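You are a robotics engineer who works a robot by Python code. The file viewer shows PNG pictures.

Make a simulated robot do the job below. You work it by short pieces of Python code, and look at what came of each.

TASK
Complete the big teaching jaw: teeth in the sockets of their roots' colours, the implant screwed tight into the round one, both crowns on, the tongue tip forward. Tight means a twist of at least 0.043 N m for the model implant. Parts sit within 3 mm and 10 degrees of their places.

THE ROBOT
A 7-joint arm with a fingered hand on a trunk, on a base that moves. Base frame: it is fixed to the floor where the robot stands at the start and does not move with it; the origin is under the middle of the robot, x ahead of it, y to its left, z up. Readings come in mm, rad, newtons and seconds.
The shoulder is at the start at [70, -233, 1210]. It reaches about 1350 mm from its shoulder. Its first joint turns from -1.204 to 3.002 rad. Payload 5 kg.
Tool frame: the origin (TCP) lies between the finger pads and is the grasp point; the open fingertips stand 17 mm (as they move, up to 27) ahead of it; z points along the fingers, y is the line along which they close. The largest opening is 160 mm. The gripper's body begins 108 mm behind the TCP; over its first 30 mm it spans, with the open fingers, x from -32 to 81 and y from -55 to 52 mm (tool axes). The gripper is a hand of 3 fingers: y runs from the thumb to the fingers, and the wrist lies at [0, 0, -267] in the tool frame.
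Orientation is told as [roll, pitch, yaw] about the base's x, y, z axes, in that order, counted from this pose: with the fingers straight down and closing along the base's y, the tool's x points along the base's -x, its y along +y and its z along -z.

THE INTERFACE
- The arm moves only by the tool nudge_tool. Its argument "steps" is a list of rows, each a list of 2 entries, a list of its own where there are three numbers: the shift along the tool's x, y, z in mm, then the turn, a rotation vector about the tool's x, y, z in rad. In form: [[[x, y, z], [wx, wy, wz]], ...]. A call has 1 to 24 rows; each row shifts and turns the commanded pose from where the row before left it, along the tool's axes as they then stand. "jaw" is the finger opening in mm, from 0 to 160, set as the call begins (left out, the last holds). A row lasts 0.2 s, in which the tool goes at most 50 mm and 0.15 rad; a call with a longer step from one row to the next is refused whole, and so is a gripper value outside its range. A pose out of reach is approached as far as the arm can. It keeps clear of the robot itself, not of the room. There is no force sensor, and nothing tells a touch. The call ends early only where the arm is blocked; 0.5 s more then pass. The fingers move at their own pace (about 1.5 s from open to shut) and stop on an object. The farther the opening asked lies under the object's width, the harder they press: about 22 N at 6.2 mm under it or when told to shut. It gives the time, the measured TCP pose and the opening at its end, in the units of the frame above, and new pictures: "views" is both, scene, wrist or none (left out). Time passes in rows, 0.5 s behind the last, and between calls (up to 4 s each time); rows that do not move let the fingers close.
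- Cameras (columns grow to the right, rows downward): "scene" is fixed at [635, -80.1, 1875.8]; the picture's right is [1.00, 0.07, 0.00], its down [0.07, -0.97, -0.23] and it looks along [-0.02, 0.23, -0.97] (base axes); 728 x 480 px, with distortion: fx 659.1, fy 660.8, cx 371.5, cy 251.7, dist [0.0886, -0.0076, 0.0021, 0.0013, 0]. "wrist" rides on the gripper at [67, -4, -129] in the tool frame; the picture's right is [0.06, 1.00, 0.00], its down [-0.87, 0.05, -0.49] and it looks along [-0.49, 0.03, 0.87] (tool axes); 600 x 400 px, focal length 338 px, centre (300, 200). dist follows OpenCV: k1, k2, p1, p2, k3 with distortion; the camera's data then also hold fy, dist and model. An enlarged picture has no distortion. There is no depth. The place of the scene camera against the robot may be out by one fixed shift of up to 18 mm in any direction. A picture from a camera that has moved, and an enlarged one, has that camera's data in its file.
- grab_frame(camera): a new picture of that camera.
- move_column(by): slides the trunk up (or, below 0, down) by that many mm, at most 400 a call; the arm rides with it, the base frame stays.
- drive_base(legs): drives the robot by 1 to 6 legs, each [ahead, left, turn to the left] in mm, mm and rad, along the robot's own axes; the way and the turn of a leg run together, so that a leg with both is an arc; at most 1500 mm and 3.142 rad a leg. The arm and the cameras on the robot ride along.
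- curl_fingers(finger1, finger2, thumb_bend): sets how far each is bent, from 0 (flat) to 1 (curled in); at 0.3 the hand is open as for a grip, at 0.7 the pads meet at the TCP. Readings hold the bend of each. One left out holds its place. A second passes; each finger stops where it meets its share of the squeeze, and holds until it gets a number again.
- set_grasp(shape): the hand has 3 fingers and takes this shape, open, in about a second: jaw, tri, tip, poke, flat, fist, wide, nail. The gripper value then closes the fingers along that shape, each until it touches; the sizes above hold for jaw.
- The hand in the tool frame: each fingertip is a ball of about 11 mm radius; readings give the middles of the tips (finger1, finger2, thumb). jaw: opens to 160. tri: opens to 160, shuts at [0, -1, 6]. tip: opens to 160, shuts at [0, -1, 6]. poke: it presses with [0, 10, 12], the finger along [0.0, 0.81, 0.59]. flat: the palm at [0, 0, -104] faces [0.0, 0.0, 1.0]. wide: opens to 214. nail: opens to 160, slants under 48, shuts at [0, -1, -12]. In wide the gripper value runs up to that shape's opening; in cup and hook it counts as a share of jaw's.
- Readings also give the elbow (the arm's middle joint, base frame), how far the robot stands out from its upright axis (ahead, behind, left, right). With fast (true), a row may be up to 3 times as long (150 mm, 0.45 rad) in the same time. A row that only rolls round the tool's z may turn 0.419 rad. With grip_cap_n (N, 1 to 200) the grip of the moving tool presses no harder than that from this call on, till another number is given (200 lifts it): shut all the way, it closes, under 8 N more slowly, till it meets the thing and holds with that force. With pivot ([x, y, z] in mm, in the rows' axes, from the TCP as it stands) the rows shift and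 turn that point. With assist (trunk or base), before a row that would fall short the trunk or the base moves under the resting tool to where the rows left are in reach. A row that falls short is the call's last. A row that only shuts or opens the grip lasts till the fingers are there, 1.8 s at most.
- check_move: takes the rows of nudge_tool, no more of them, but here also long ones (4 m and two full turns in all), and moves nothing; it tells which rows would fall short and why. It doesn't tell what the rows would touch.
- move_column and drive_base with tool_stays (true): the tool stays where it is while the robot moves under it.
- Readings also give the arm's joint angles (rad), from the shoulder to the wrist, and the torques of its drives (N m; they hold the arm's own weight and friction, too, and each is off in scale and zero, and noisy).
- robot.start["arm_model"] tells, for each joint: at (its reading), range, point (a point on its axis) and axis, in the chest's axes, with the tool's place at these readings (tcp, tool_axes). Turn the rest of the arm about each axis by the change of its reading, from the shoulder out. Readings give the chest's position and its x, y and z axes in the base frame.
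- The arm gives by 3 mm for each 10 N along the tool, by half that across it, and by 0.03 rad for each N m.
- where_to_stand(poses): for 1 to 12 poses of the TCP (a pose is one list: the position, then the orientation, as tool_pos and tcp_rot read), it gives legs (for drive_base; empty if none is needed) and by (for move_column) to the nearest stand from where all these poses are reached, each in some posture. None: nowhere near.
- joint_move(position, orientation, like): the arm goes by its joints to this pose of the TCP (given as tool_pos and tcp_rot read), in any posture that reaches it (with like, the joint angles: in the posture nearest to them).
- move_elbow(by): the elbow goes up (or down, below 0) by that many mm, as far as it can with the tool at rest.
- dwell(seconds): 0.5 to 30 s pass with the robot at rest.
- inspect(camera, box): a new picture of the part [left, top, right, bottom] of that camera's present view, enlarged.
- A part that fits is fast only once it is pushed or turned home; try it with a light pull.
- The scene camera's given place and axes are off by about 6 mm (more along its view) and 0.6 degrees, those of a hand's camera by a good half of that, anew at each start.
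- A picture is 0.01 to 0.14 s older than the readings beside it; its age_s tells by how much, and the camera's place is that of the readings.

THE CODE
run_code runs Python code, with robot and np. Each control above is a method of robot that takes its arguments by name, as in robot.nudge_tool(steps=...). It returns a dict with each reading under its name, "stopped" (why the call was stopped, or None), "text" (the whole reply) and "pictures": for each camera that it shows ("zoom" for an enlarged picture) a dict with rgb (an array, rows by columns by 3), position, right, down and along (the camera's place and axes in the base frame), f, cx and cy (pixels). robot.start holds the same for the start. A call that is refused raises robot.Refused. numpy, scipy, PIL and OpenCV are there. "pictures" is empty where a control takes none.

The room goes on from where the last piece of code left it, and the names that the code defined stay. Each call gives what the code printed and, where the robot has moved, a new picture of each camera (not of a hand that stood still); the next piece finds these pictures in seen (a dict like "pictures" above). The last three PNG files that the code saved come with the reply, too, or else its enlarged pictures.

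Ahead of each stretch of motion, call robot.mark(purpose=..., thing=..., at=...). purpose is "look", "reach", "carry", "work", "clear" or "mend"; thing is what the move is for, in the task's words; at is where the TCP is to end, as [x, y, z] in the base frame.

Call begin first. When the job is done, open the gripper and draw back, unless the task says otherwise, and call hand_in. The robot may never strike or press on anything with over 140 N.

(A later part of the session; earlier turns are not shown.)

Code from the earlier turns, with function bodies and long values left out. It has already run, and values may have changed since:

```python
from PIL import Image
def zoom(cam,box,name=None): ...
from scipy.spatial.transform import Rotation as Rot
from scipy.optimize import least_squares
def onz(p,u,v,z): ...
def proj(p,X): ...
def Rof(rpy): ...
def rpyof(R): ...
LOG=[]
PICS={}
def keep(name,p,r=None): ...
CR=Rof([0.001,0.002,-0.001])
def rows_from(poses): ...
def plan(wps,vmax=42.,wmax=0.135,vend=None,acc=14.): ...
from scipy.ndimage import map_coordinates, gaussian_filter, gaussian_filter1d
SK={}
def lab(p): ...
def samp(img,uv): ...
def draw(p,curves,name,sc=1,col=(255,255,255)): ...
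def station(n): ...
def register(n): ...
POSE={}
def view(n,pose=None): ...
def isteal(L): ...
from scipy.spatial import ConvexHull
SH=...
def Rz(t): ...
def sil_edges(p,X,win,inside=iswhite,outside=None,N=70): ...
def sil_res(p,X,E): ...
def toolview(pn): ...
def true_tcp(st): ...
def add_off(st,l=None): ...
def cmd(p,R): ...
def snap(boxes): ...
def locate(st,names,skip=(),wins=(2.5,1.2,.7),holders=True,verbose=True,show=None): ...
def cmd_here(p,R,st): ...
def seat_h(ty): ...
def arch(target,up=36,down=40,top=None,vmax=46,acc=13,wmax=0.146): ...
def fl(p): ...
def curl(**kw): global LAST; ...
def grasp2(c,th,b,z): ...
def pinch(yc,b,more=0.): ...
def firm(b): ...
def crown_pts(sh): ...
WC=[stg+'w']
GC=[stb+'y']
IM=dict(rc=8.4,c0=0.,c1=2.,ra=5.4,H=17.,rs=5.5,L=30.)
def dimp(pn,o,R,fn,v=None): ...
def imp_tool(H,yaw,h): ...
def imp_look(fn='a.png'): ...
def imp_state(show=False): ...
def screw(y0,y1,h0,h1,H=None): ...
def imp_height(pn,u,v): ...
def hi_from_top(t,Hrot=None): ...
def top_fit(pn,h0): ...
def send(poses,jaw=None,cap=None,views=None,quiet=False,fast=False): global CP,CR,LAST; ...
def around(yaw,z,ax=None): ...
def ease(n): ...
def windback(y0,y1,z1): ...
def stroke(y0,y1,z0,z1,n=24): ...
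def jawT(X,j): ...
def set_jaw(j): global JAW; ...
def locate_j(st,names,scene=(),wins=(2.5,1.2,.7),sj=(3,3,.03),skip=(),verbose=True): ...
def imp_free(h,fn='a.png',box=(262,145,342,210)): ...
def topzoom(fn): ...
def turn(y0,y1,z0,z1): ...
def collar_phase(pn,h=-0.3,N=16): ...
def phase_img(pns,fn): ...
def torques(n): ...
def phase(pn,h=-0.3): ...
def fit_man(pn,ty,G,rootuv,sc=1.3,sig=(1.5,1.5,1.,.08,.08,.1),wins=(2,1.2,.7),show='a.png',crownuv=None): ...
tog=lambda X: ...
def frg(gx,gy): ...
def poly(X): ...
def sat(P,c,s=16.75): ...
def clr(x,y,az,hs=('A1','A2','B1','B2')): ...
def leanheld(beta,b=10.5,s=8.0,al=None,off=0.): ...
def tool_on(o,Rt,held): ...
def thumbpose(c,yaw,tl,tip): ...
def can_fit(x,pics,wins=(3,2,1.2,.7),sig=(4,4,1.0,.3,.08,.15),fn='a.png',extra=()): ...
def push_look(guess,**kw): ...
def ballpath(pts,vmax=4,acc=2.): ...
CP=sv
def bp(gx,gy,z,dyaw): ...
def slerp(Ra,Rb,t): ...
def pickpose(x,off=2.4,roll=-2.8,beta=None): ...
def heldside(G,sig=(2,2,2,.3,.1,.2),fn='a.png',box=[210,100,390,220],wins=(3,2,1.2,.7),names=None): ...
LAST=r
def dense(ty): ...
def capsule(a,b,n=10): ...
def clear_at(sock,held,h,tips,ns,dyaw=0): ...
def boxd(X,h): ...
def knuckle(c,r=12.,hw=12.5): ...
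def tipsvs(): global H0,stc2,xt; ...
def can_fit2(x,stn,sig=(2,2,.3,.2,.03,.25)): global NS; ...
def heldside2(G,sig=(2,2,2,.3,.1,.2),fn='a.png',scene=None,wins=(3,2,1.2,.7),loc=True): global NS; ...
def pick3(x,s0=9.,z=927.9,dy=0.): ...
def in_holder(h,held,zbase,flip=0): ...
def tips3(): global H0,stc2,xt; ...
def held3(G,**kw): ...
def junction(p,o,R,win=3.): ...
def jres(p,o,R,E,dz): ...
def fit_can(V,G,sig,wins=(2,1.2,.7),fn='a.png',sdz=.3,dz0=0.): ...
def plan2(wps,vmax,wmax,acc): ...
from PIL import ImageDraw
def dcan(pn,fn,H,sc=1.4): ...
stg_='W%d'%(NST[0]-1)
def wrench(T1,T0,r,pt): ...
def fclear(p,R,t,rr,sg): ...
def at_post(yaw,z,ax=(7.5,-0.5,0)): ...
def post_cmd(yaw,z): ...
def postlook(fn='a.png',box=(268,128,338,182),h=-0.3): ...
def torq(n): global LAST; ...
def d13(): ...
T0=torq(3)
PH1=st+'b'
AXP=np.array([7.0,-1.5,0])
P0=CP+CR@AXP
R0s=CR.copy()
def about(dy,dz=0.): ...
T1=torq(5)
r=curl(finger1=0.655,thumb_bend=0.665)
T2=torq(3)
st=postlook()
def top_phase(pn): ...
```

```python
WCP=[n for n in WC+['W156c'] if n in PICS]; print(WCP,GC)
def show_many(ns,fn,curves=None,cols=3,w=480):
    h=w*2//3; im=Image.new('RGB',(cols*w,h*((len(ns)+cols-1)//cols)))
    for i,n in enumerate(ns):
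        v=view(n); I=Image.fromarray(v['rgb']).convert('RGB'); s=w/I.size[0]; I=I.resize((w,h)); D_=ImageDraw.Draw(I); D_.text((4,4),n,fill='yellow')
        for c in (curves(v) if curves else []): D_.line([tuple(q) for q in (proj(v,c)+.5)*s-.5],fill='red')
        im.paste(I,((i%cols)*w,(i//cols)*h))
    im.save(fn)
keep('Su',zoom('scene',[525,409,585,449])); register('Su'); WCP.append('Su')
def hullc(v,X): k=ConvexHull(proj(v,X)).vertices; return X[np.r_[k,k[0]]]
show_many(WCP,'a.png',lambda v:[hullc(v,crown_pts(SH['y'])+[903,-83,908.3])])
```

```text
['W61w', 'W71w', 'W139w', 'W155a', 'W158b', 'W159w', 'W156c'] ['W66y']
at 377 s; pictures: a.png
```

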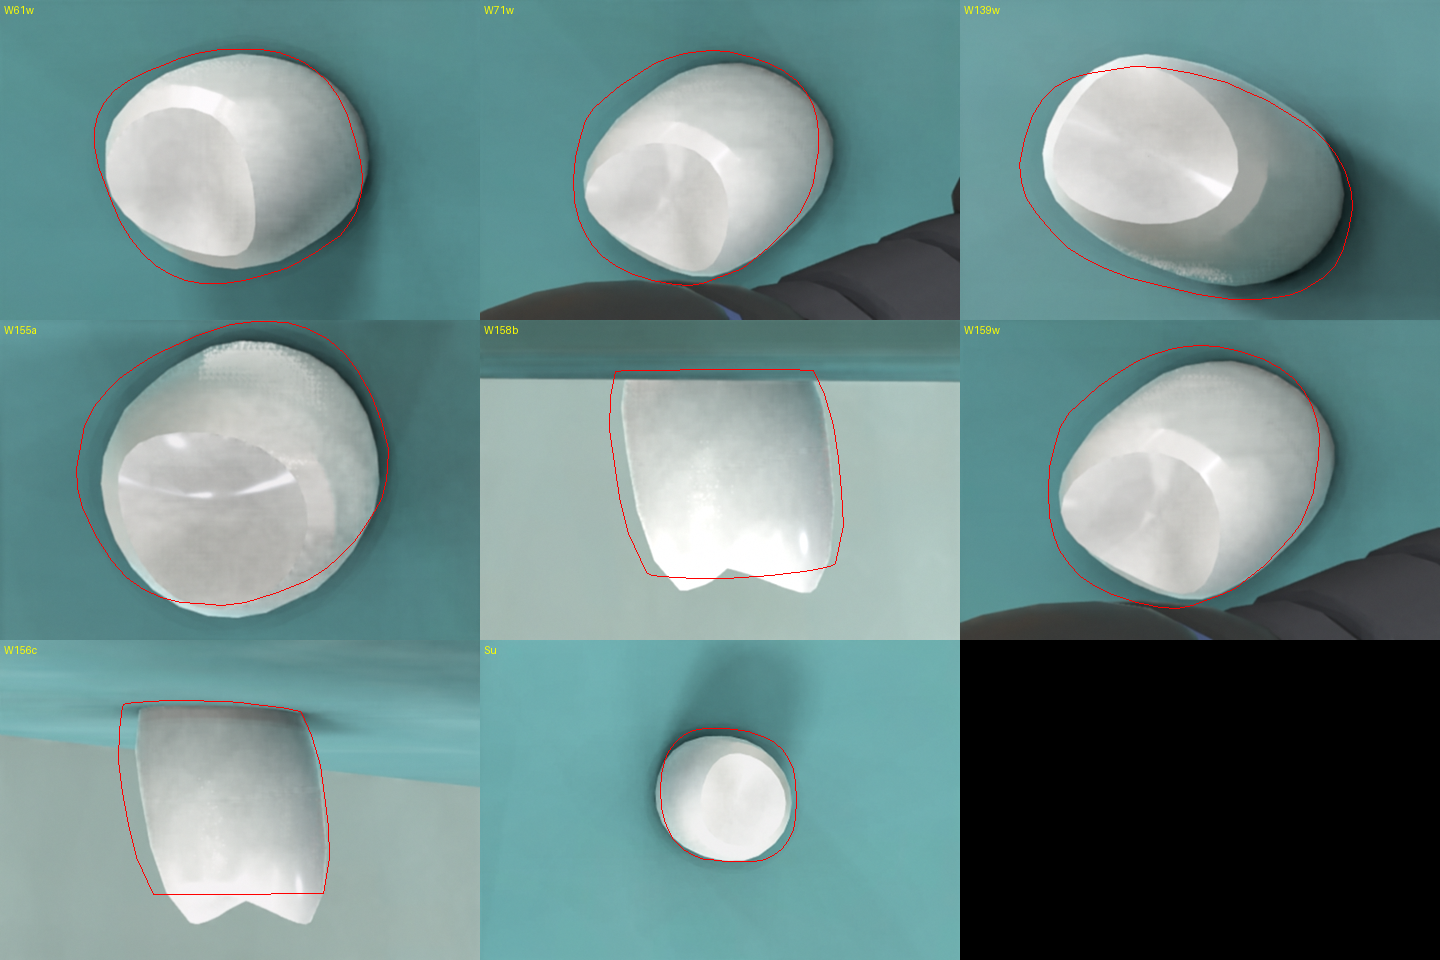

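```python
PHI=np.linspace(0,2*np.pi,48,endpoint=False)
def se(n): return np.sign(np.cos(PHI))*np.abs(np.cos(PHI))**(2/n),np.sign(np.sin(PHI))*np.abs(np.sin(PHI))**(2/n)
ZW=np.array([0,3,6.5,10,13.5,17])
def wc_pts(q):
    a,ratio,n,at,h0,hc=q[:6],q[6],q[7],q[8],q[9],q[10]; cs,sn=se(n)
    P=[np.c_[ai*cs,ai*ratio*sn,np.full(48,z)] for ai,z in zip(a,ZW)]; P.append(np.c_[at*cs,at*ratio*sn,h0+hc*np.abs(np.sin(PHI))**1.5]); return np.concatenate(P)
def g_(tile,u,v): return ((u-480*(tile%3))*600/480,(v-320*(tile//3))*600/480)
A=onz(view('W155a'),*g_(3,120,484),928.5); B=onz(view('W155a'),*g_(3,295,480),928.5); print('groove',np.degrees(np.arctan2(*(A-B)[1::-1])),(A+B)/2)
A=onz(view('W139w'),*g_(2,1055,122),928.5); B=onz(view('W139w'),*g_(2,1232,192),928.5); print('groove',np.degrees(np.arctan2(*(B-A)[1::-1])),(A+B)/2)
def notmat(S): return np.hypot(S[...,1],S[...,2])<12
def fit_shape(pts,q0,sq,x0,pics,inside,outside,wins=(2.5,1.5,.8),sx=(3,3,.6,.4)):
    nq=len(q0); y=np.r_[x0,q0,np.zeros(2*len(pics))]; y0=y.copy(); sg=np.r_[sx,sq,np.full(2*len(pics),.6)]
    def X(y,i):
        v=view(pics[i]); return pts(y[4:4+nq])@Rz(y[3]).T+y[:3]+y[4+nq+2*i]*v['right']+y[5+nq+2*i]*v['down']
    for win in wins:
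        ob=[(view(n),)+sil_edges(view(n),X(y,i),win,inside=inside,outside=outside,N=90) for i,n in enumerate(pics)]
        def res(y):
            r=np.concatenate([sil_res(v,X(y,i),E)*mp/.12 for i,(v,E,mp) in enumerate(ob) if len(E)]); return np.r_[np.sign(r)*np.sqrt(2*np.log1p(r*r)),(y-y0)/sg]
        s=least_squares(res,y,x_scale=sg,max_nfev=25); y=s.x
    print('at',y[:3],'yaw',np.degrees(y[3]).round(1),'shape',y[4:4+nq].round(2),[len(o[1]) for o in ob],'cost',round(s.cost,1)); return y,[X(y,i) for i in range(len(pics))]
q0=np.array([9.3,9.9,10.2,10.1,9.7,8.9,1.07,2.3,7.2,20.3,2.6]); sq=np.r_[np.full(6,1.),.08,.4,1,1.5,1.5]
WP=['W61w','W71w','W139w','W155a','W159w','Su','W156c']
yw,XS=fit_shape(wc_pts,q0,sq,np.r_[903,-83,908.5,np.radians(60)],WP,notmat,lambda S:~notmat(S))
XD=dict(zip(WP,XS)); it=iter(WP); show_many(WP,'a.png',lambda v:[hullc(v,XD[next(it)])])
```

```text
groove 72.01698954826973 [903.8  -83.42 928.5 ]
groove 79.02501281323417 [902.22 -83.58 928.5 ]
at [901.7  -83.26 909.42] yaw 74.8 shape [ 9.29 10.12 10.51 10.52 10.49  8.9   0.99  2.11  9.42 18.66  1.11] [61, 71, 59, 54, 66, 76, 33] cost 116.6
at 377 s; pictures: a.png
```

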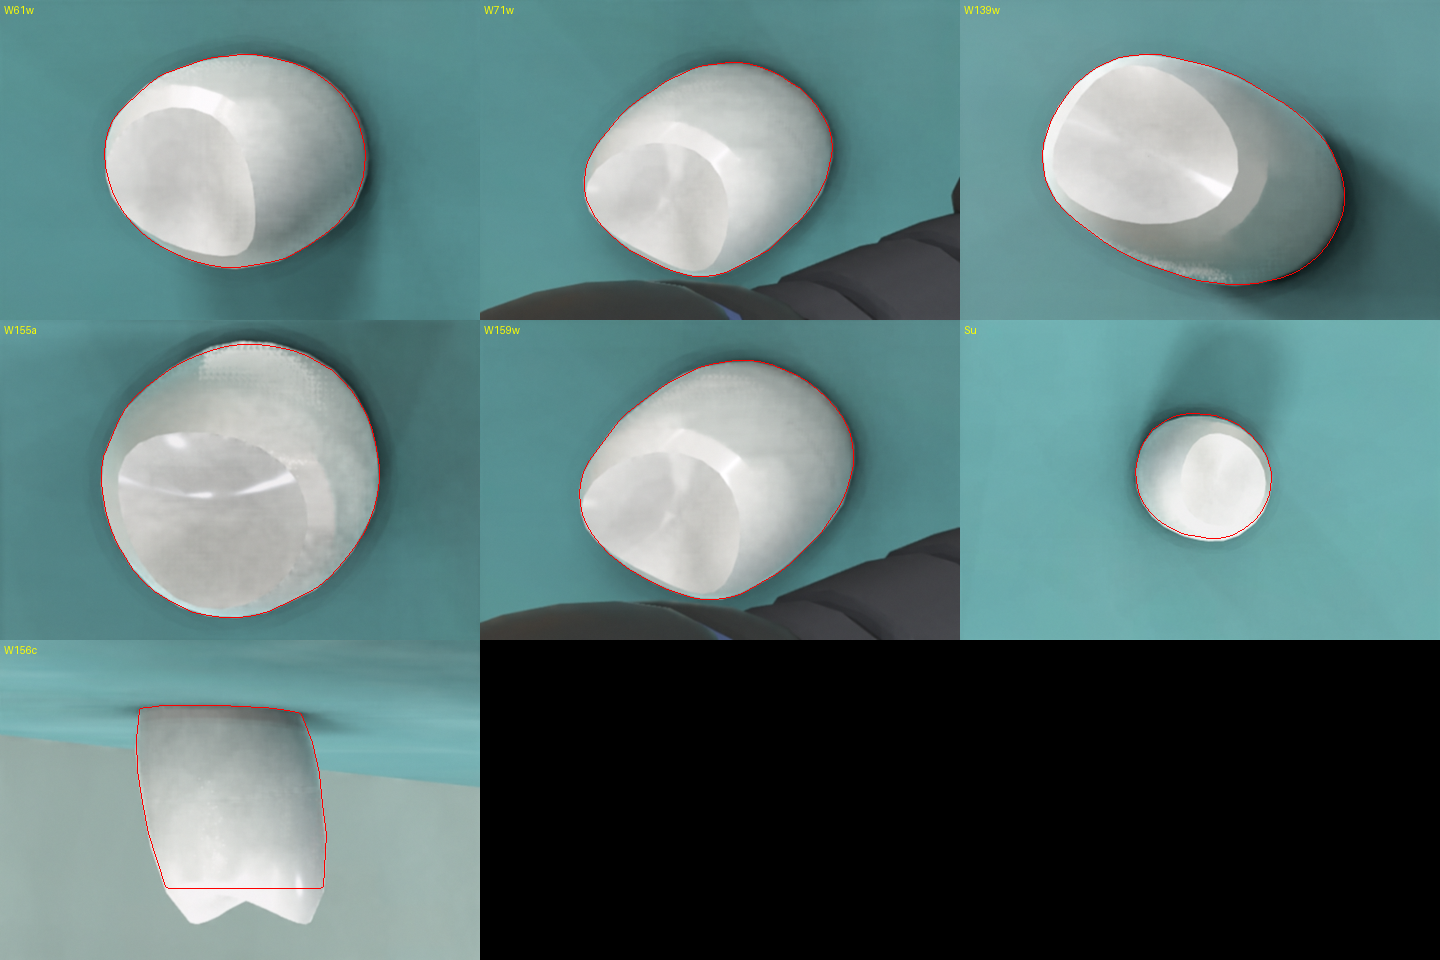

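```python
for n,t_,a,b in(('W71w',1,(586,188),(712,272)),('W159w',4,(582,503),(715,594))):
    A=onz(view(n),*g_(t_,*a),932.6); B=onz(view(n),*g_(t_,*b),932.6); print(n,'cusp line',np.degrees(np.arctan2(*(A-B)[1::-1])).round(1),(A+B)/2,np.linalg.norm(A-B).round(1))
keep('Sv',zoom('scene',[532,131,592,171])); register('Sv')
c=np.array([912,335,920.]); GP=['Sv']
for n in PICS:
    if n[0]=='W' and station(n) in POSE and len(n)>len(station(n)):
        v=view(n); d=(c-v['position'])@v['along']
        if d>50:
            u_,v_=proj(v,c)[0]; m=20*v['f']/d
            if m<u_<600-m and m<v_<400-m: GP.append((round(v['f']/d,1),n))
GP=['Sv']+[n for s_,n in sorted(GP[1:],reverse=True)[:5]]; print(GP)
show_many(GP,'a.png')
```

```text
W71w cusp line -25.2 [901.84 -81.45 932.6 ] 14.9
W159w cusp line -26.7 [902.22 -81.21 932.6 ] 14.3
['Sv', 'W66y', 'W7d', 'W66c', 'W65c', 'W20c']
at 377 s; pictures: a.png
```

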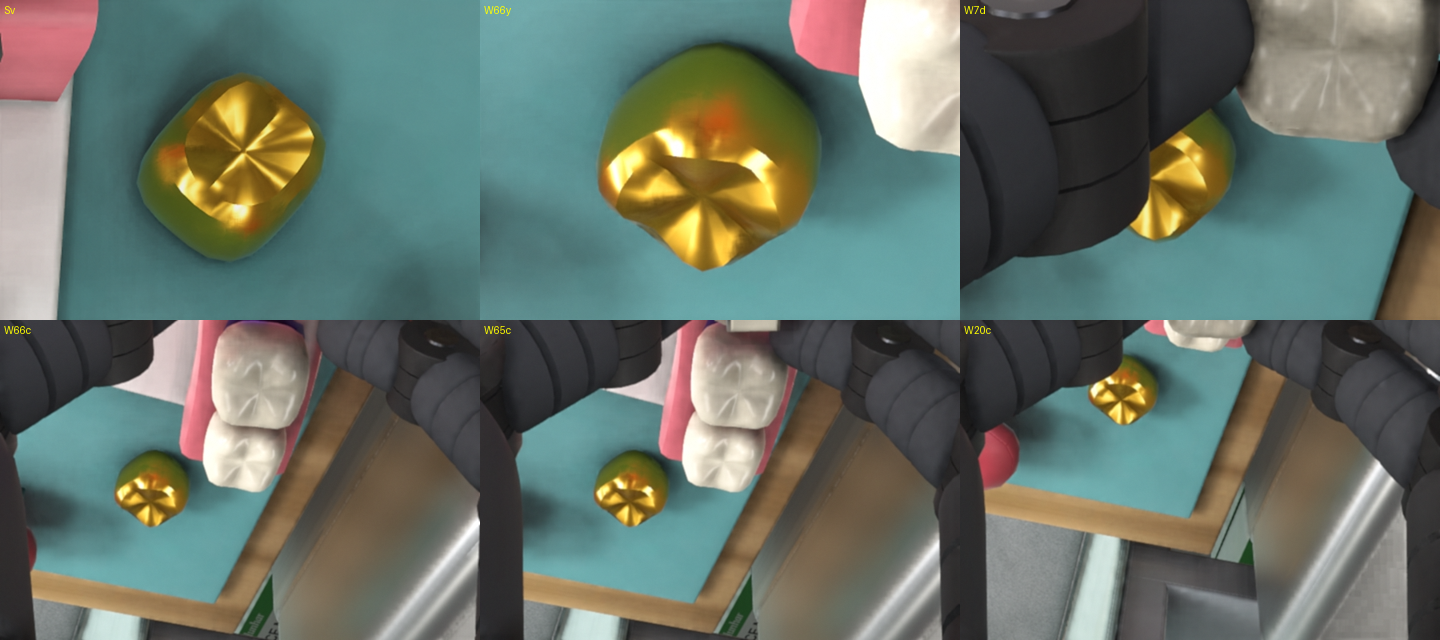

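```python
ZG=np.array([0,3,6.5,10,13.5,16.5])
def gc_pts(q):
    a,ratio,n,at,h0,hc=q[:6],q[6],q[7],q[8],q[9],q[10]; cs,sn=se(n)
    P=[np.c_[ai*cs,ai*ratio*sn,np.full(48,z)] for ai,z in zip(a,ZG)]; P.append(np.c_[at*cs,at*ratio*sn,h0+hc*np.abs(np.sin(2*PHI))]); return np.concatenate(P)
isg=lambda S:S[...,2]>10
qg=np.array([14.,15.2,15.8,15.9,15.5,14.6,0.92,3.2,12.3,19.5,2.5]); sqg=np.r_[np.full(6,1.5),.12,.5,1.5,1.5,1.5]
GP2=['Sv','W66y','W20c','W2c']
for a0 in(54,144):
    yg,XS=fit_shape(gc_pts,qg,sqg,np.r_[912,335,909.2,np.radians(a0)],GP2,isg,lambda S:~isg(S)&isteal(S),wins=(4,2.5,1.5,.8),sx=(3,3,.4,.3))
    if a0==54:
        YG=yg; XD=dict(zip(GP2,XS)); it=iter(GP2); show_many(GP2,'a.png',lambda v:[hullc(v,XD[next(it)])],cols=2,w=600)
print(SH['blk'],SK['blk'],seat_h('blk'))
```

```text
at [911.7  329.8  908.98] yaw 50.8 shape [14.09 15.51 16.16 15.96 15.59 14.85  0.9   3.25 12.9  16.32  3.52] [69, 68, 48, 77] cost 220.6
at [911.65 329.83 908.96] yaw 141.0 shape [12.66 14.02 14.6  14.42 14.1  13.43  1.11  3.23 11.8  16.47  3.18] [69, 68, 48, 76] cost 228.5
{'z0': 938.7, 'H': np.float64(1.7673601079416759), 'n': np.float64(3.1481546771928715), 'a': array([13.84, 13.62]), 'b': array([13.14, 13.53]), 'fr': array([0., 1.]), 'core': (np.float64(8.27120499972647), np.float64(6.249811578470534), np.float64(13.855935475889494))} {'c': array([791.64, 349.86, 952.85]), 'th': np.float64(0.28331032901520803), 'a': np.float64(13.147650882497095), 'b': np.float64(15.138667392798952), 'n': 5.0} -0.49952721219392515
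at 377 s; pictures: a.png
```

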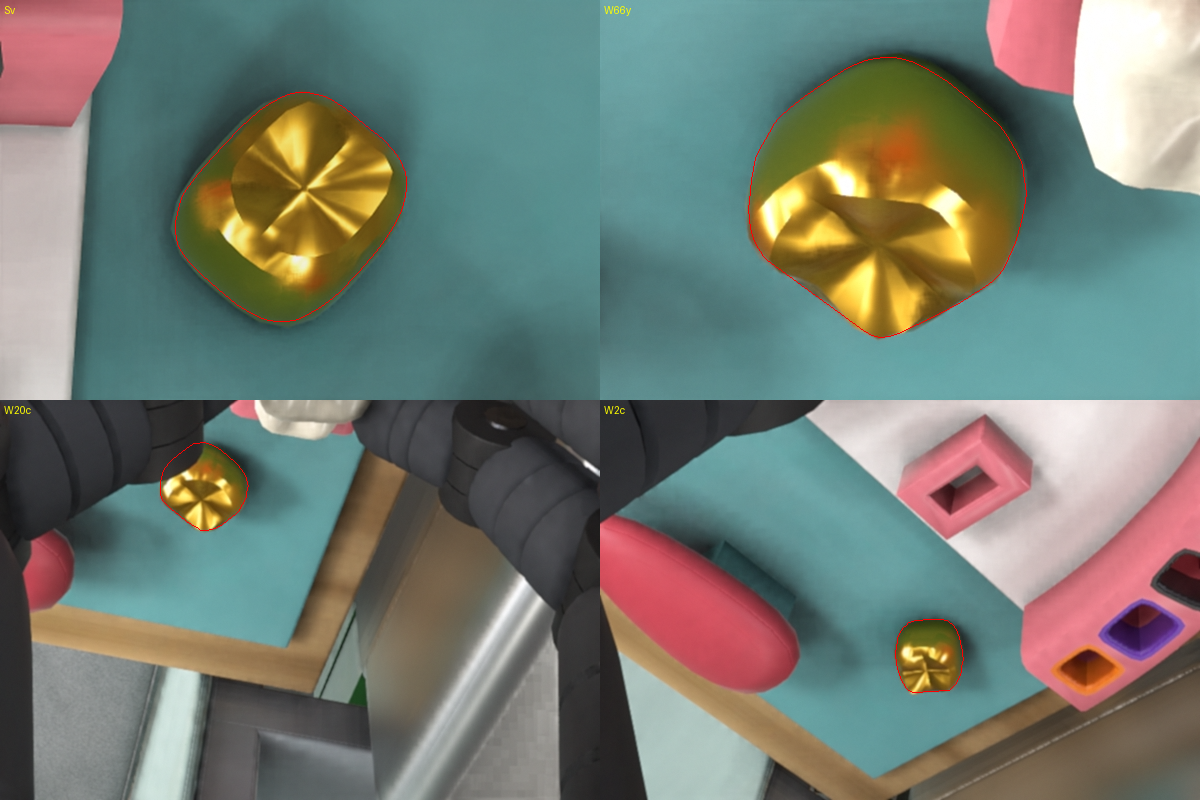

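```python
QW=yw[4:15].copy(); WCc=yw[:3].copy(); WTH=74.5
g=grasp2(WCc,WTH,10.5,927.8); c_=cmd(*g); print(c_[0],g[0])
robot.mark(purpose='reach',thing='white crown',at=fl(g[0]))
r=send(arch((c_[0]+[0,0,26],c_[1]),up=28,down=18,top=1012,vmax=46,acc=12))
r=curl(finger1=0.54,finger2=0.625,thumb_bend=0.635)
stw,nm=snap([[250,140,345,204],[300,0,600,200],[130,200,440,400],[0,0,300,200]])
p,R=locate(stw,nm[1:],wins=(3.5,2,1.2,.7)); add_off(stw)
WP2=WP+[nm[0]]
yw,XS=fit_shape(wc_pts,QW,sq,np.r_[WCc,np.radians(WTH)],WP2,notmat,lambda S:~notmat(S),wins=(1.5,.8))
show_many([nm[0]],'a.png',lambda v:[hullc(v,XS[-1]),yw[:3]+np.array([[-8,0,20.],[8,0,20]])@Rz(np.radians(WTH)).T],cols=1,w=900); print(yw[-2:])
```

```text
[903.62 -91.23 925.33] [902.11 -90.86 927.8 ]
t 380.3 n 13 cmd [903.62 -91.23 951.33] err [-1.02 -2.17 -0.33] rot err [ 0.19  0.14 -0.43] w 29.1 stop None
t 381.4 bend [0.54, 0.62, 0.63] tips [[14.7, 42.1, 5.8], [-15.0, 27.0, 5.2], [0.2, -25.5, 5.3]] w 54.6 None
W169 rims [] hold 47 teeth 0 med 0.2 vs reading [-0.37  0.77  0.85] [ 0.03  0.06 -0.06] 
   TCP [902.23 -92.09 952.75] [ 0.09 -0.17 96.7 ] true-cmd [-1.39 -0.86  1.43] [ 0.24  0.18 -0.56]
at [901.69 -83.24 909.62] yaw 74.6 shape [ 9.26 10.14 10.5  10.5  10.46  8.9   0.99  2.11  9.41 18.6   1.06] [62, 71, 60, 55, 65, 75, 33, 79] cost 129.3
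[-0.03  0.12]
at 381 s; pictures: scene, wrist, a.png
```

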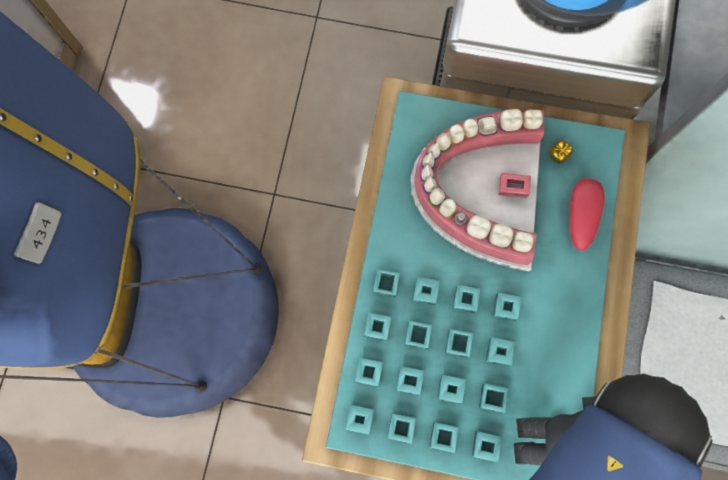

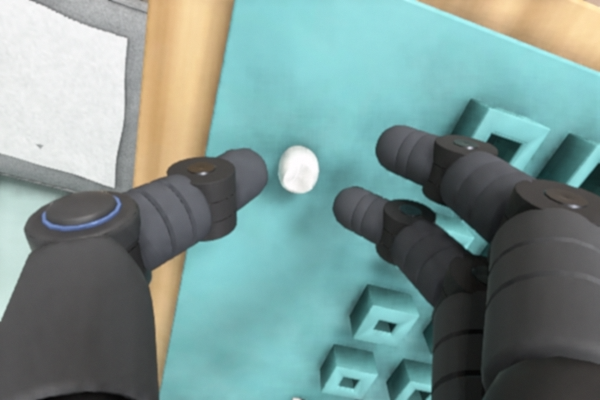

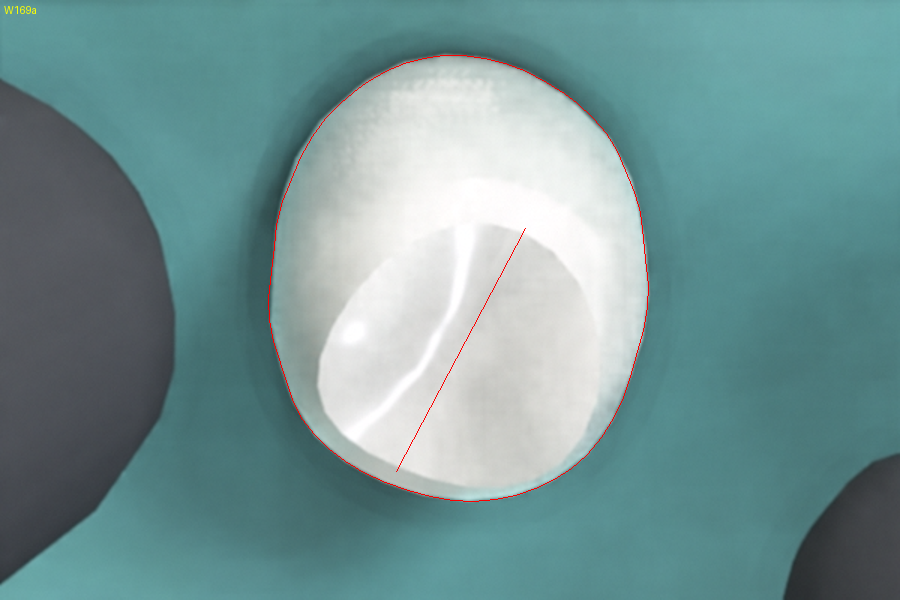

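```python
import inspect as _i
from PIL import Image
w=robot.grab_frame(camera='wrist'); Image.fromarray(w['pictures']['wrist']['rgb']).resize((1200,800)).save('a.png')
s=robot.grab_frame(camera='scene'); Image.fromarray(s['pictures']['scene']['rgb']).resize((1456,960)).save('b.png')
```

```text
at 381 s; pictures: a.png, b.png
```

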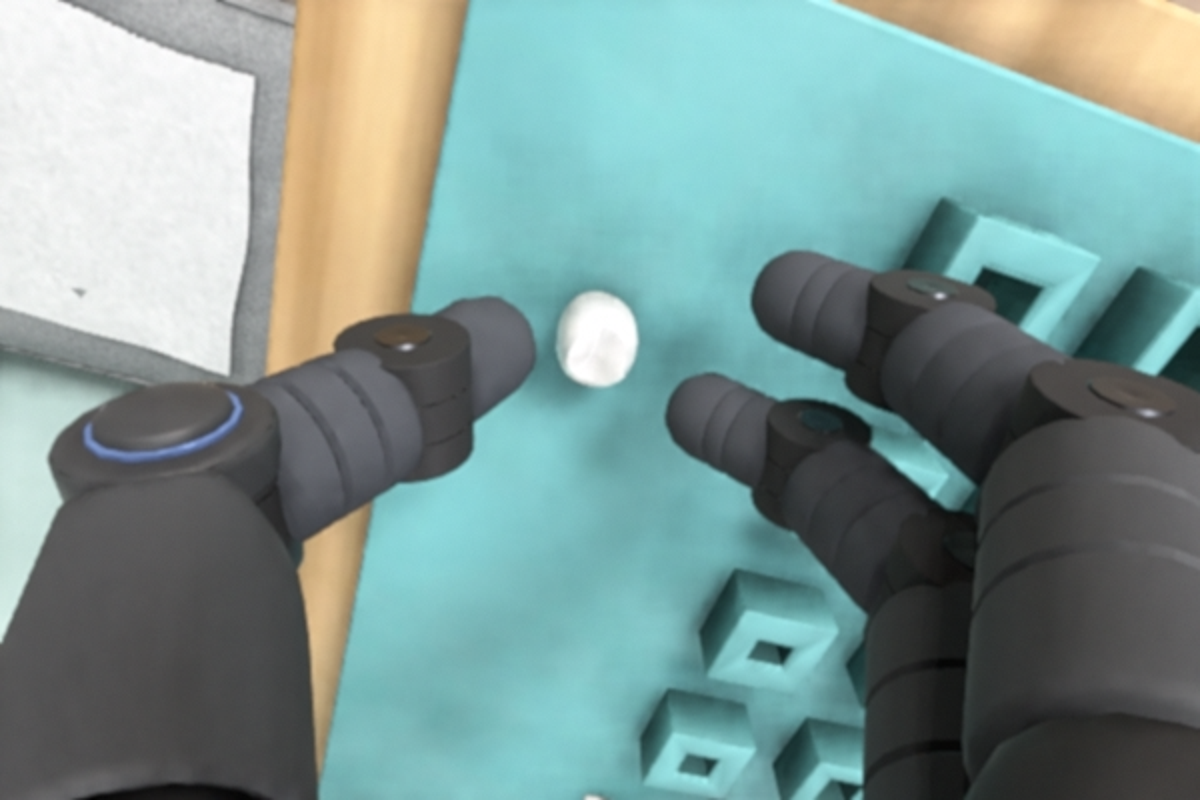

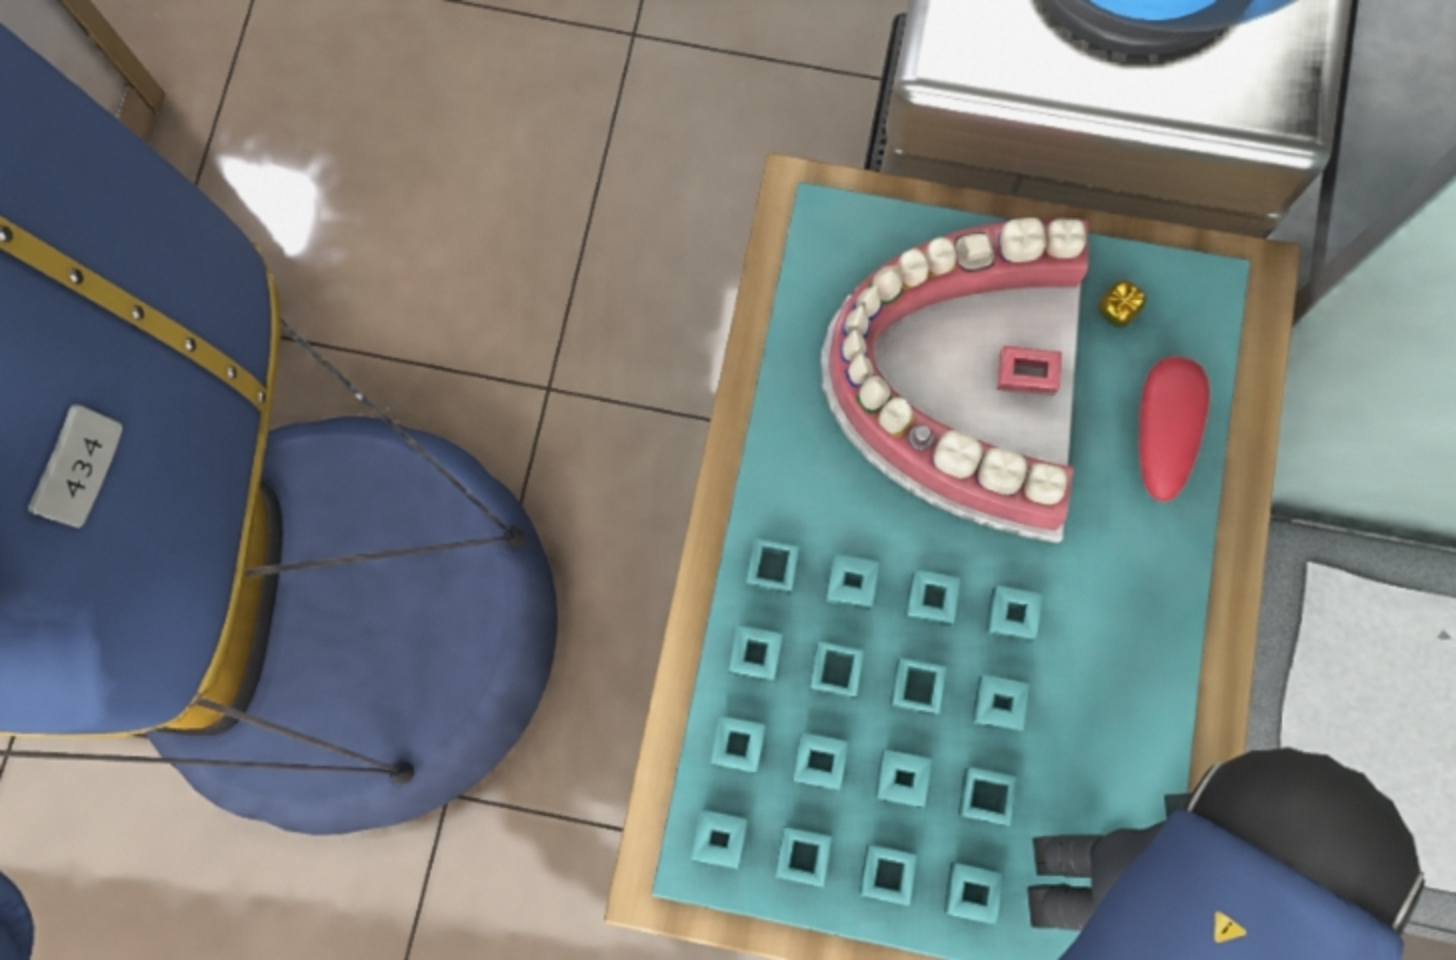

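```python
pt,Rt=grasp2(WCc,WTH,10.5,927.8)
robot.mark(purpose='reach',thing='white crown',at=[float(v) for v in pt])
r=send(plan([cmd_here(pt,Rt,stw)],vmax=14,acc=7))
st,nm=snap([[240,130,360,230],[300,150,600,400]])
p,R=locate(st,[nm[1]])
Xw=wc_pts(QW)@Rz(np.radians(WTH)).T+WCc
v=view(nm[0]); draw(v,[hullc(v,Xw)],'a.png',1.2,col=(255,0,0))
print('axis in hand',R.T@(WCc+[0,0,13]-p),'tips z',[(p+R@np.array(t))[2].round(1) for t in LAST['fingertips']])
```

```text
t 382.6 n 4 cmd [903.49 -90.   926.37] err [-2.29 -1.9   0.63] rot err [-0.06  0.26 -0.63] w 54.6 stop None
W170 rims [] hold 26 teeth 0 med 0.27 vs reading [-0.19  0.47  0.76] [ 0.04  0.04 -0.02] 
   TCP [900.89 -90.68 927.66] [ 0.19  0.26 96.7 ] true-cmd [-2.6  -0.68  1.29] [-0.05  0.33 -0.7 ]
axis in hand [-7.31 -1.68  5.2 ] tips z [np.float64(922.1), np.float64(922.5), np.float64(922.3)]
at 383 s; pictures: scene, wrist, a.png
```

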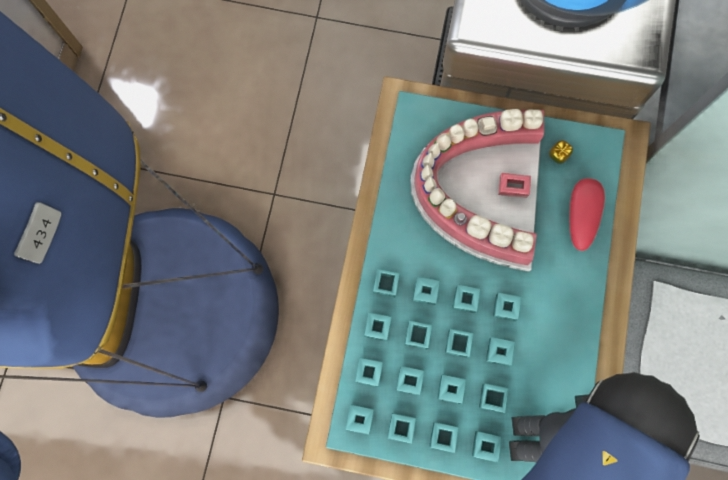

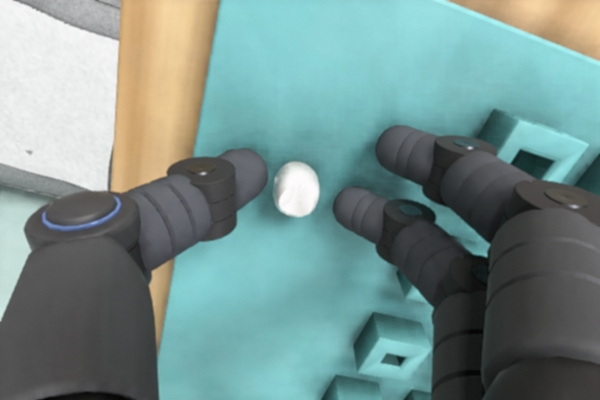

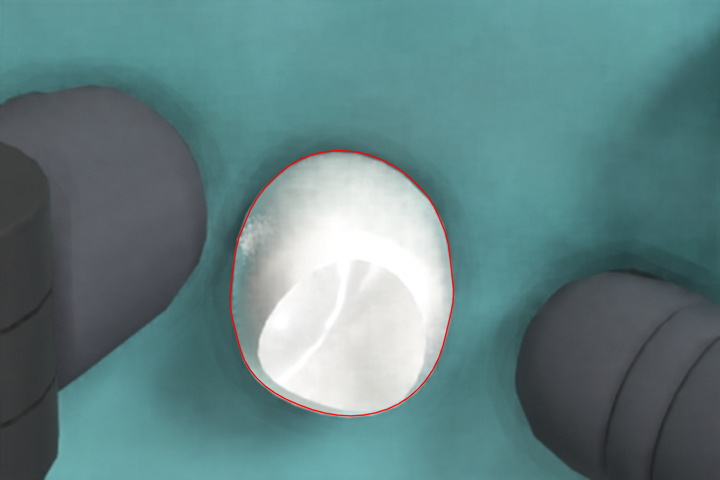

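```python
stg=st
r=pinch(-1.68,10.5,more=8); firm(10.5)
st,nm=snap([[240,130,360,230],[300,150,600,400]])
p,R=locate(st,[nm[1]])
v=view(nm[0]); draw(v,[hullc(v,Xw)],'a.png',1.2,col=(255,0,0))
print('axis in hand',R.T@(WCc+[0,0,13]-p),'tips z',[(p+R@np.array(t))[2].round(1) for t in LAST['fingertips']])
```

```text
t 383.7 bend [0.54, 0.67, 0.67] tips [[14.7, 42.1, 5.8], [-15.4, 17.7, 5.9], [0.2, -18.4, 5.1]] w 47.4 None
tip distance 39.3 over width 18.3
W171 rims [] hold 16 teeth 0 med 0.28 vs reading [-0.24  0.47  0.71] [ 0.05  0.05 -0.04] 
   TCP [901.11 -90.57 927.86] [ 0.16  0.22 96.69] true-cmd [-2.39 -0.57  1.48] [-0.    0.31 -0.71]
axis in hand [-7.22 -1.45  5.4 ] tips z [np.float64(922.2), np.float64(921.9), np.float64(922.7)]
at 384 s; pictures: scene, wrist, a.png
```

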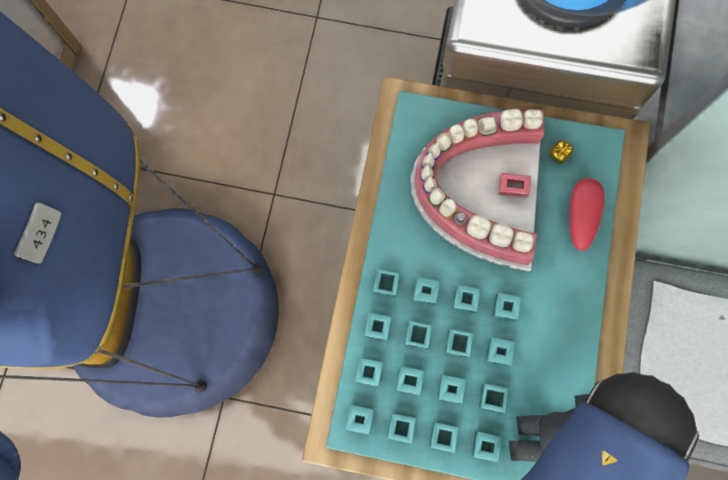

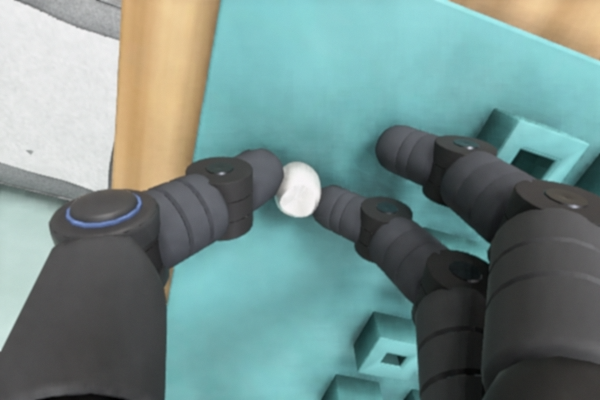

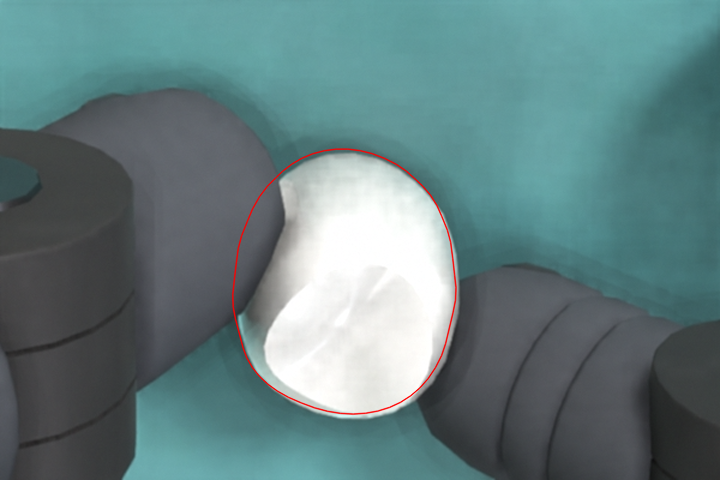

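```python
print(ZW,ZG)
prev=None
for i,l in enumerate(LOG):
    r=l['r']
    if r.get('shape')=='fingers':
        f=np.array(r['fingertips']); D=np.linalg.norm(f[1]-f[2])
        if D<48 and (prev is None or abs(D-prev)>0.4): print(i,r['t'],r['bend'],D.round(1),l['cp'])
        prev=D
print(IM)
```

```text
[ 0.   3.   6.5 10.  13.5 17. ] [ 0.   3.   6.5 10.  13.5 16.5]
24 46.9 [0.54, 0.63, 0.7] 38.4 [639.85 -34.03 955.92]
25 48.2 [0.54, 0.68, 0.67] 39.9 [639.85 -34.03 955.92]
27 50.5 [0.54, 0.65, 0.68] 39.3 [639.85 -34.03 955.92]
33 61.9 [0.54, 0.68, 0.66] 39.6 [648.41  31.68 955.39]
34 64.7 [0.54, 0.67, 0.65] 38.5 [ 715.56  330.57 1008.56]
35 66.8 [0.54, 0.67, 0.66] 40.7 [716.16 330.76 967.63]
38 72.4 [0.54, 0.68, 0.66] 36.7 [699.23 -41.28 956.48]
39 75.4 [0.54, 0.68, 0.67] 36.0 [ 698.88  317.37 1008.33]
44 83.0 [0.54, 0.67, 0.7] 33.1 [631.61 -99.08 948.99]
45 84.1 [0.54, 0.66, 0.7] 34.5 [631.61 -99.08 960.99]
51 96.9 [0.54, 0.7, 0.67] 33.1 [717.56  88.99 950.86]
52 98.0 [0.54, 0.7, 0.67] 33.6 [717.56  88.99 966.86]
54 102.4 [0.54, 0.7, 0.67] 34.7 [680.23 284.35 968.23]
57 107.9 [0.54, 0.69, 0.67] 33.8 [759.36 -49.21 950.72]
74 142.4 [0.54, 0.67, 0.67] 37.8 [ 810.15 -122.56  950.75]
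75 143.7 [0.54, 0.67, 0.66] 36.6 [ 810.15 -122.56  966.75]
82 158.4 [0.63, 0.64, 0.67] 44.1 [836.25  88.51 945.1 ]
83 159.7 [0.63, 0.72, 0.67] 34.5 [836.25  88.51 960.1 ]
84 160.5 [0.63, 0.73, 0.67] 26.1 [836.25  88.51 954.1 ]
86 162.8 [0.63, 0.7, 0.7] 27.9 [836.25  88.51 954.1 ]
95 177.8 [0.72, 0.7, 0.7] 28.9 [724.   198.46 968.93]
96 182.7 [0.72, 0.71, 0.68] 29.6 [723.65 214.2  969.25]
97 183.7 [0.72, 0.64, 0.65] 47.2 [723.65 214.2  969.25]
100 189.5 [0.72, 0.69, 0.7] 26.3 [726.   214.11 969.5 ]
101 194.6 [0.72, 0.69, 0.69] 26.7 [722.34 213.96 967.9 ]
102 195.9 [0.72, 0.62, 0.66] 45.5 [722.34 213.96 967.9 ]
104 201.0 [0.72, 0.64, 0.66] 46.3 [725.5  214.63 968.1 ]
105 202.3 [0.72, 0.71, 0.7] 30.3 [725.5  214.63 968.1 ]
106 206.6 [0.72, 0.73, 0.7] 21.7 [719.32 201.43 967.4 ]
107 208.1 [0.72, 0.73, 0.7] 21.1 [ 719.32  201.43 1001.4 ]
108 208.9 [0.71, 0.64, 0.65] 47.3 [ 719.32  201.43 1001.4 ]
111 214.8 [0.71, 0.7, 0.7] 27.6 [758.51 208.91 969.6 ]
112 216.9 [0.71, 0.7, 0.7] 28.2 [763.32 203.6  968.8 ]
113 219.0 [0.71, 0.71, 0.7] 26.5 [761.77 196.63 968.5 ]
114 223.3 [0.71, 0.65, 0.66] 44.6 [761.77 196.63 968.5 ]
115 227.5 [0.71, 0.7, 0.7] 28.2 [761.77 196.63 968.5 ]
116 229.3 [0.71, 0.71, 0.7] 26.9 [758.92 194.51 968.4 ]
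117 233.1 [0.71, 0.65, 0.69] 41.0 [758.92 194.51 968.4 ]
118 235.8 [0.71, 0.65, 0.68] 37.8 [759.81 193.84 967.9 ]
119 237.1 [0.71, 0.69, 0.7] 27.6 [759.81 193.84 967.9 ]
120 238.3 [0.71, 0.69, 0.7] 26.8 [754.06 193.97 967.  ]
131 263.3 [0.54, 0.64, 0.68] 40.3 [776.65  81.59 953.3 ]
132 264.3 [0.54, 0.64, 0.69] 39.0 [776.65  81.59 969.3 ]
138 275.2 [0.54, 0.7, 0.68] 33.4 [827.87   9.97 949.45]
139 276.3 [0.54, 0.7, 0.68] 33.9 [827.87   9.97 965.45]
142 282.2 [0.54, 0.64, 0.65] 47.1 [713.69 240.42 969.39]
153 305.0 [0.46, 0.67, 0.68] 36.8 [904.88  31.8  928.64]
154 306.1 [0.46, 0.68, 0.68] 36.4 [902.88  31.8  944.64]
155 315.0 [0.46, 0.71, 0.69] 28.8 [732.08 217.78 995.88]
159 322.4 [0.46, 0.63, 0.67] 47.2 [900.07  89.02 951.11]
162 326.1 [0.46, 0.65, 0.67] 36.4 [901.    90.26 924.9 ]
165 329.5 [0.46, 0.65, 0.68] 40.7 [901.    90.26 927.1 ]
166 331.2 [0.46, 0.66, 0.68] 39.4 [901.    90.26 938.1 ]
178 356.2 [0.54, 0.67, 0.66] 37.0 [ 810.41 -119.86  949.46]
192 383.7 [0.54, 0.67, 0.67] 39.3 [903.49 -90.   926.37]
{'rc': 9.0, 'c0': 0.0, 'c1': 2.0, 'ra': 6.0, 'H': 14.0, 'rs': 6.0, 'L': 30.0}
at 384 s; pictures: none, as the robot has not moved
```

```python
pt,Rt=grasp2(SK['rnd']['c'],np.degrees(SK['rnd']['th']),10.5,973)
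robot.mark(purpose='carry',thing='white crown',at=[float(v) for v in pt])
p0,R0=true_tcp(st)
heldw0=(R0.T@(WCc-p0),R0.T@Rz(np.radians(WTH)))
r=send(plan([(CP+[0,0,32],CR)],vmax=14,acc=7)); firm(10.5)
st,nm=snap([[260,145,340,225]])
tv=toolview(nm[0]); Xh=wc_pts(QW)@heldw0[1].T+heldw0[0]
draw(tv,[hullc(tv,Xh)],'a.png',1.2,col=(255,0,0)); print(heldw0)
```

```text
t 385.0 n 5 cmd [903.49 -90.   958.37] err [-0.69 -0.3   0.93] rot err [ 0.08  1.29 96.11] w 45.9 stop None
tip distance 38.0 over width 17.0
(array([-7.27, -1.49, 18.4 ]), array([[-0.93, -0.38,  0.  ],
       [-0.38,  0.93,  0.  ],
       [-0.  ,  0.  , -1.  ]]))
at 385 s; pictures: scene, wrist, a.png
```

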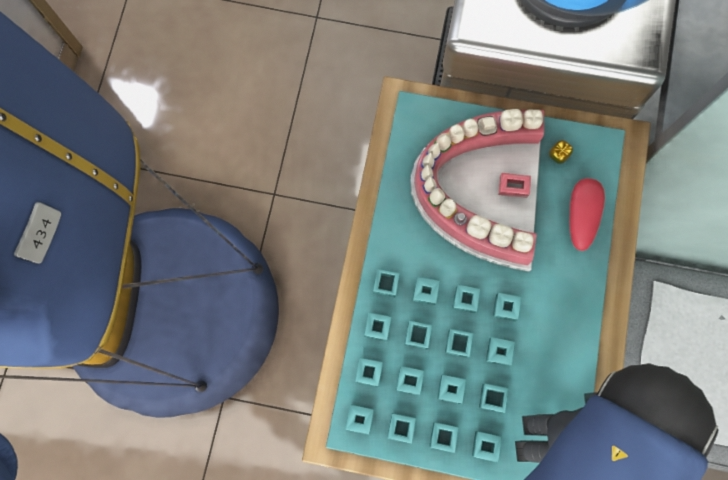

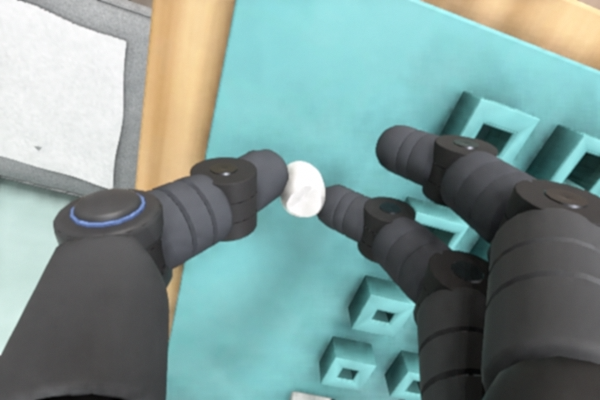

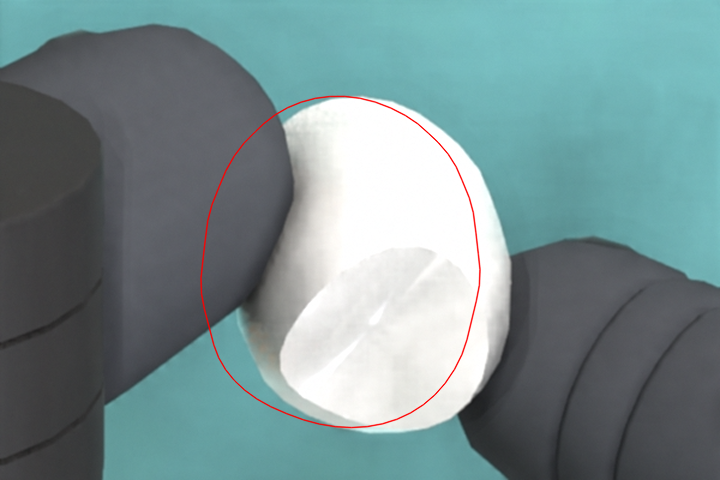

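```python
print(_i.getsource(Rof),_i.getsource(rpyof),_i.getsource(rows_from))
R0=np.diag([-1.,1,-1])
print(np.degrees(Rot.from_matrix(Rof(LAST['tcp_rot'])@CR.T).as_rotvec()),CR,LAST['fingertips'])
import types
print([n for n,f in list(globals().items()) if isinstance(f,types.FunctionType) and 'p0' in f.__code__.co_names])
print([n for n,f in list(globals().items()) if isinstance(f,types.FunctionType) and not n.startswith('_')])
```

```text
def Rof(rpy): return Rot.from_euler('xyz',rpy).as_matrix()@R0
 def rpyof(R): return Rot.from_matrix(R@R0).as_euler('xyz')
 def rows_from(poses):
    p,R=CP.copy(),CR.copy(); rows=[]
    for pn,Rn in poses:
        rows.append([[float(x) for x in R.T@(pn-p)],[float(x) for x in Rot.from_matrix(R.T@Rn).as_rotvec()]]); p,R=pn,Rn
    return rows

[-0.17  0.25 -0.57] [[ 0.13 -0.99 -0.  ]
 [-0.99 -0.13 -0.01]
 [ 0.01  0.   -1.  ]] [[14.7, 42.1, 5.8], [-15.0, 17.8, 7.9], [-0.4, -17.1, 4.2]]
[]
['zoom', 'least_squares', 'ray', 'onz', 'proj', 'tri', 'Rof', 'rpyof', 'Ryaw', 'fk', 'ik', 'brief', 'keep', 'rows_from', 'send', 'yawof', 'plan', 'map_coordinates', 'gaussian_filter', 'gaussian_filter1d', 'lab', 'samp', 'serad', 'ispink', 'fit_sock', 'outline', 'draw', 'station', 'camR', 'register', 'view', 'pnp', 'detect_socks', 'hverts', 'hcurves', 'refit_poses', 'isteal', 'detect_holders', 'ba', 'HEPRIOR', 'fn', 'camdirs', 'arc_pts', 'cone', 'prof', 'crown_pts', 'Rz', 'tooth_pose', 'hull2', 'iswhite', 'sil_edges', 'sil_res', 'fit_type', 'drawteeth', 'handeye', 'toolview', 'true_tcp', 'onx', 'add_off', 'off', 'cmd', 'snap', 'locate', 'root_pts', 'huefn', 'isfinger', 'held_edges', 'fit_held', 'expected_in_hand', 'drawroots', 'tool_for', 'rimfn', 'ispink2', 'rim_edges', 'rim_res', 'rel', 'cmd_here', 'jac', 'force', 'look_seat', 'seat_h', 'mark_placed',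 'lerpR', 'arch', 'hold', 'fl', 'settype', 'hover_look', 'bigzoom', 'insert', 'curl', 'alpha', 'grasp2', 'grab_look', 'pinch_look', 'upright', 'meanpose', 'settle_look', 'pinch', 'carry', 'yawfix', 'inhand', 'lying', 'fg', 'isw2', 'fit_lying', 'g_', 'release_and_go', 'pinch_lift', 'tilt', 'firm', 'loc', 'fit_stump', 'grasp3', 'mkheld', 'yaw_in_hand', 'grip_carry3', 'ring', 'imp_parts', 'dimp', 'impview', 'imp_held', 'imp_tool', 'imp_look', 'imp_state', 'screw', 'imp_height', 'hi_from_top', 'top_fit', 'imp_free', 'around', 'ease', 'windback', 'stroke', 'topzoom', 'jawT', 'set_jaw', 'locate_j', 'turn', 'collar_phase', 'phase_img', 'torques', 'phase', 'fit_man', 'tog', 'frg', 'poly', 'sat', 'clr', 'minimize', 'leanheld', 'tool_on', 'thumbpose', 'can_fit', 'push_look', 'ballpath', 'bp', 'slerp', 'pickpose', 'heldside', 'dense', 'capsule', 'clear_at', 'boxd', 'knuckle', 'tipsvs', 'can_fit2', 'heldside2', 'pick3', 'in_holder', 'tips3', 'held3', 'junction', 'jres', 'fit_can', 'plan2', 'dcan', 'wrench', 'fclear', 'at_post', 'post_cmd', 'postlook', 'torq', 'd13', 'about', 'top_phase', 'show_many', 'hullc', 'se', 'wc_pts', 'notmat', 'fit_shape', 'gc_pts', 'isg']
at 385 s; pictures: none, as the robot has not moved
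```

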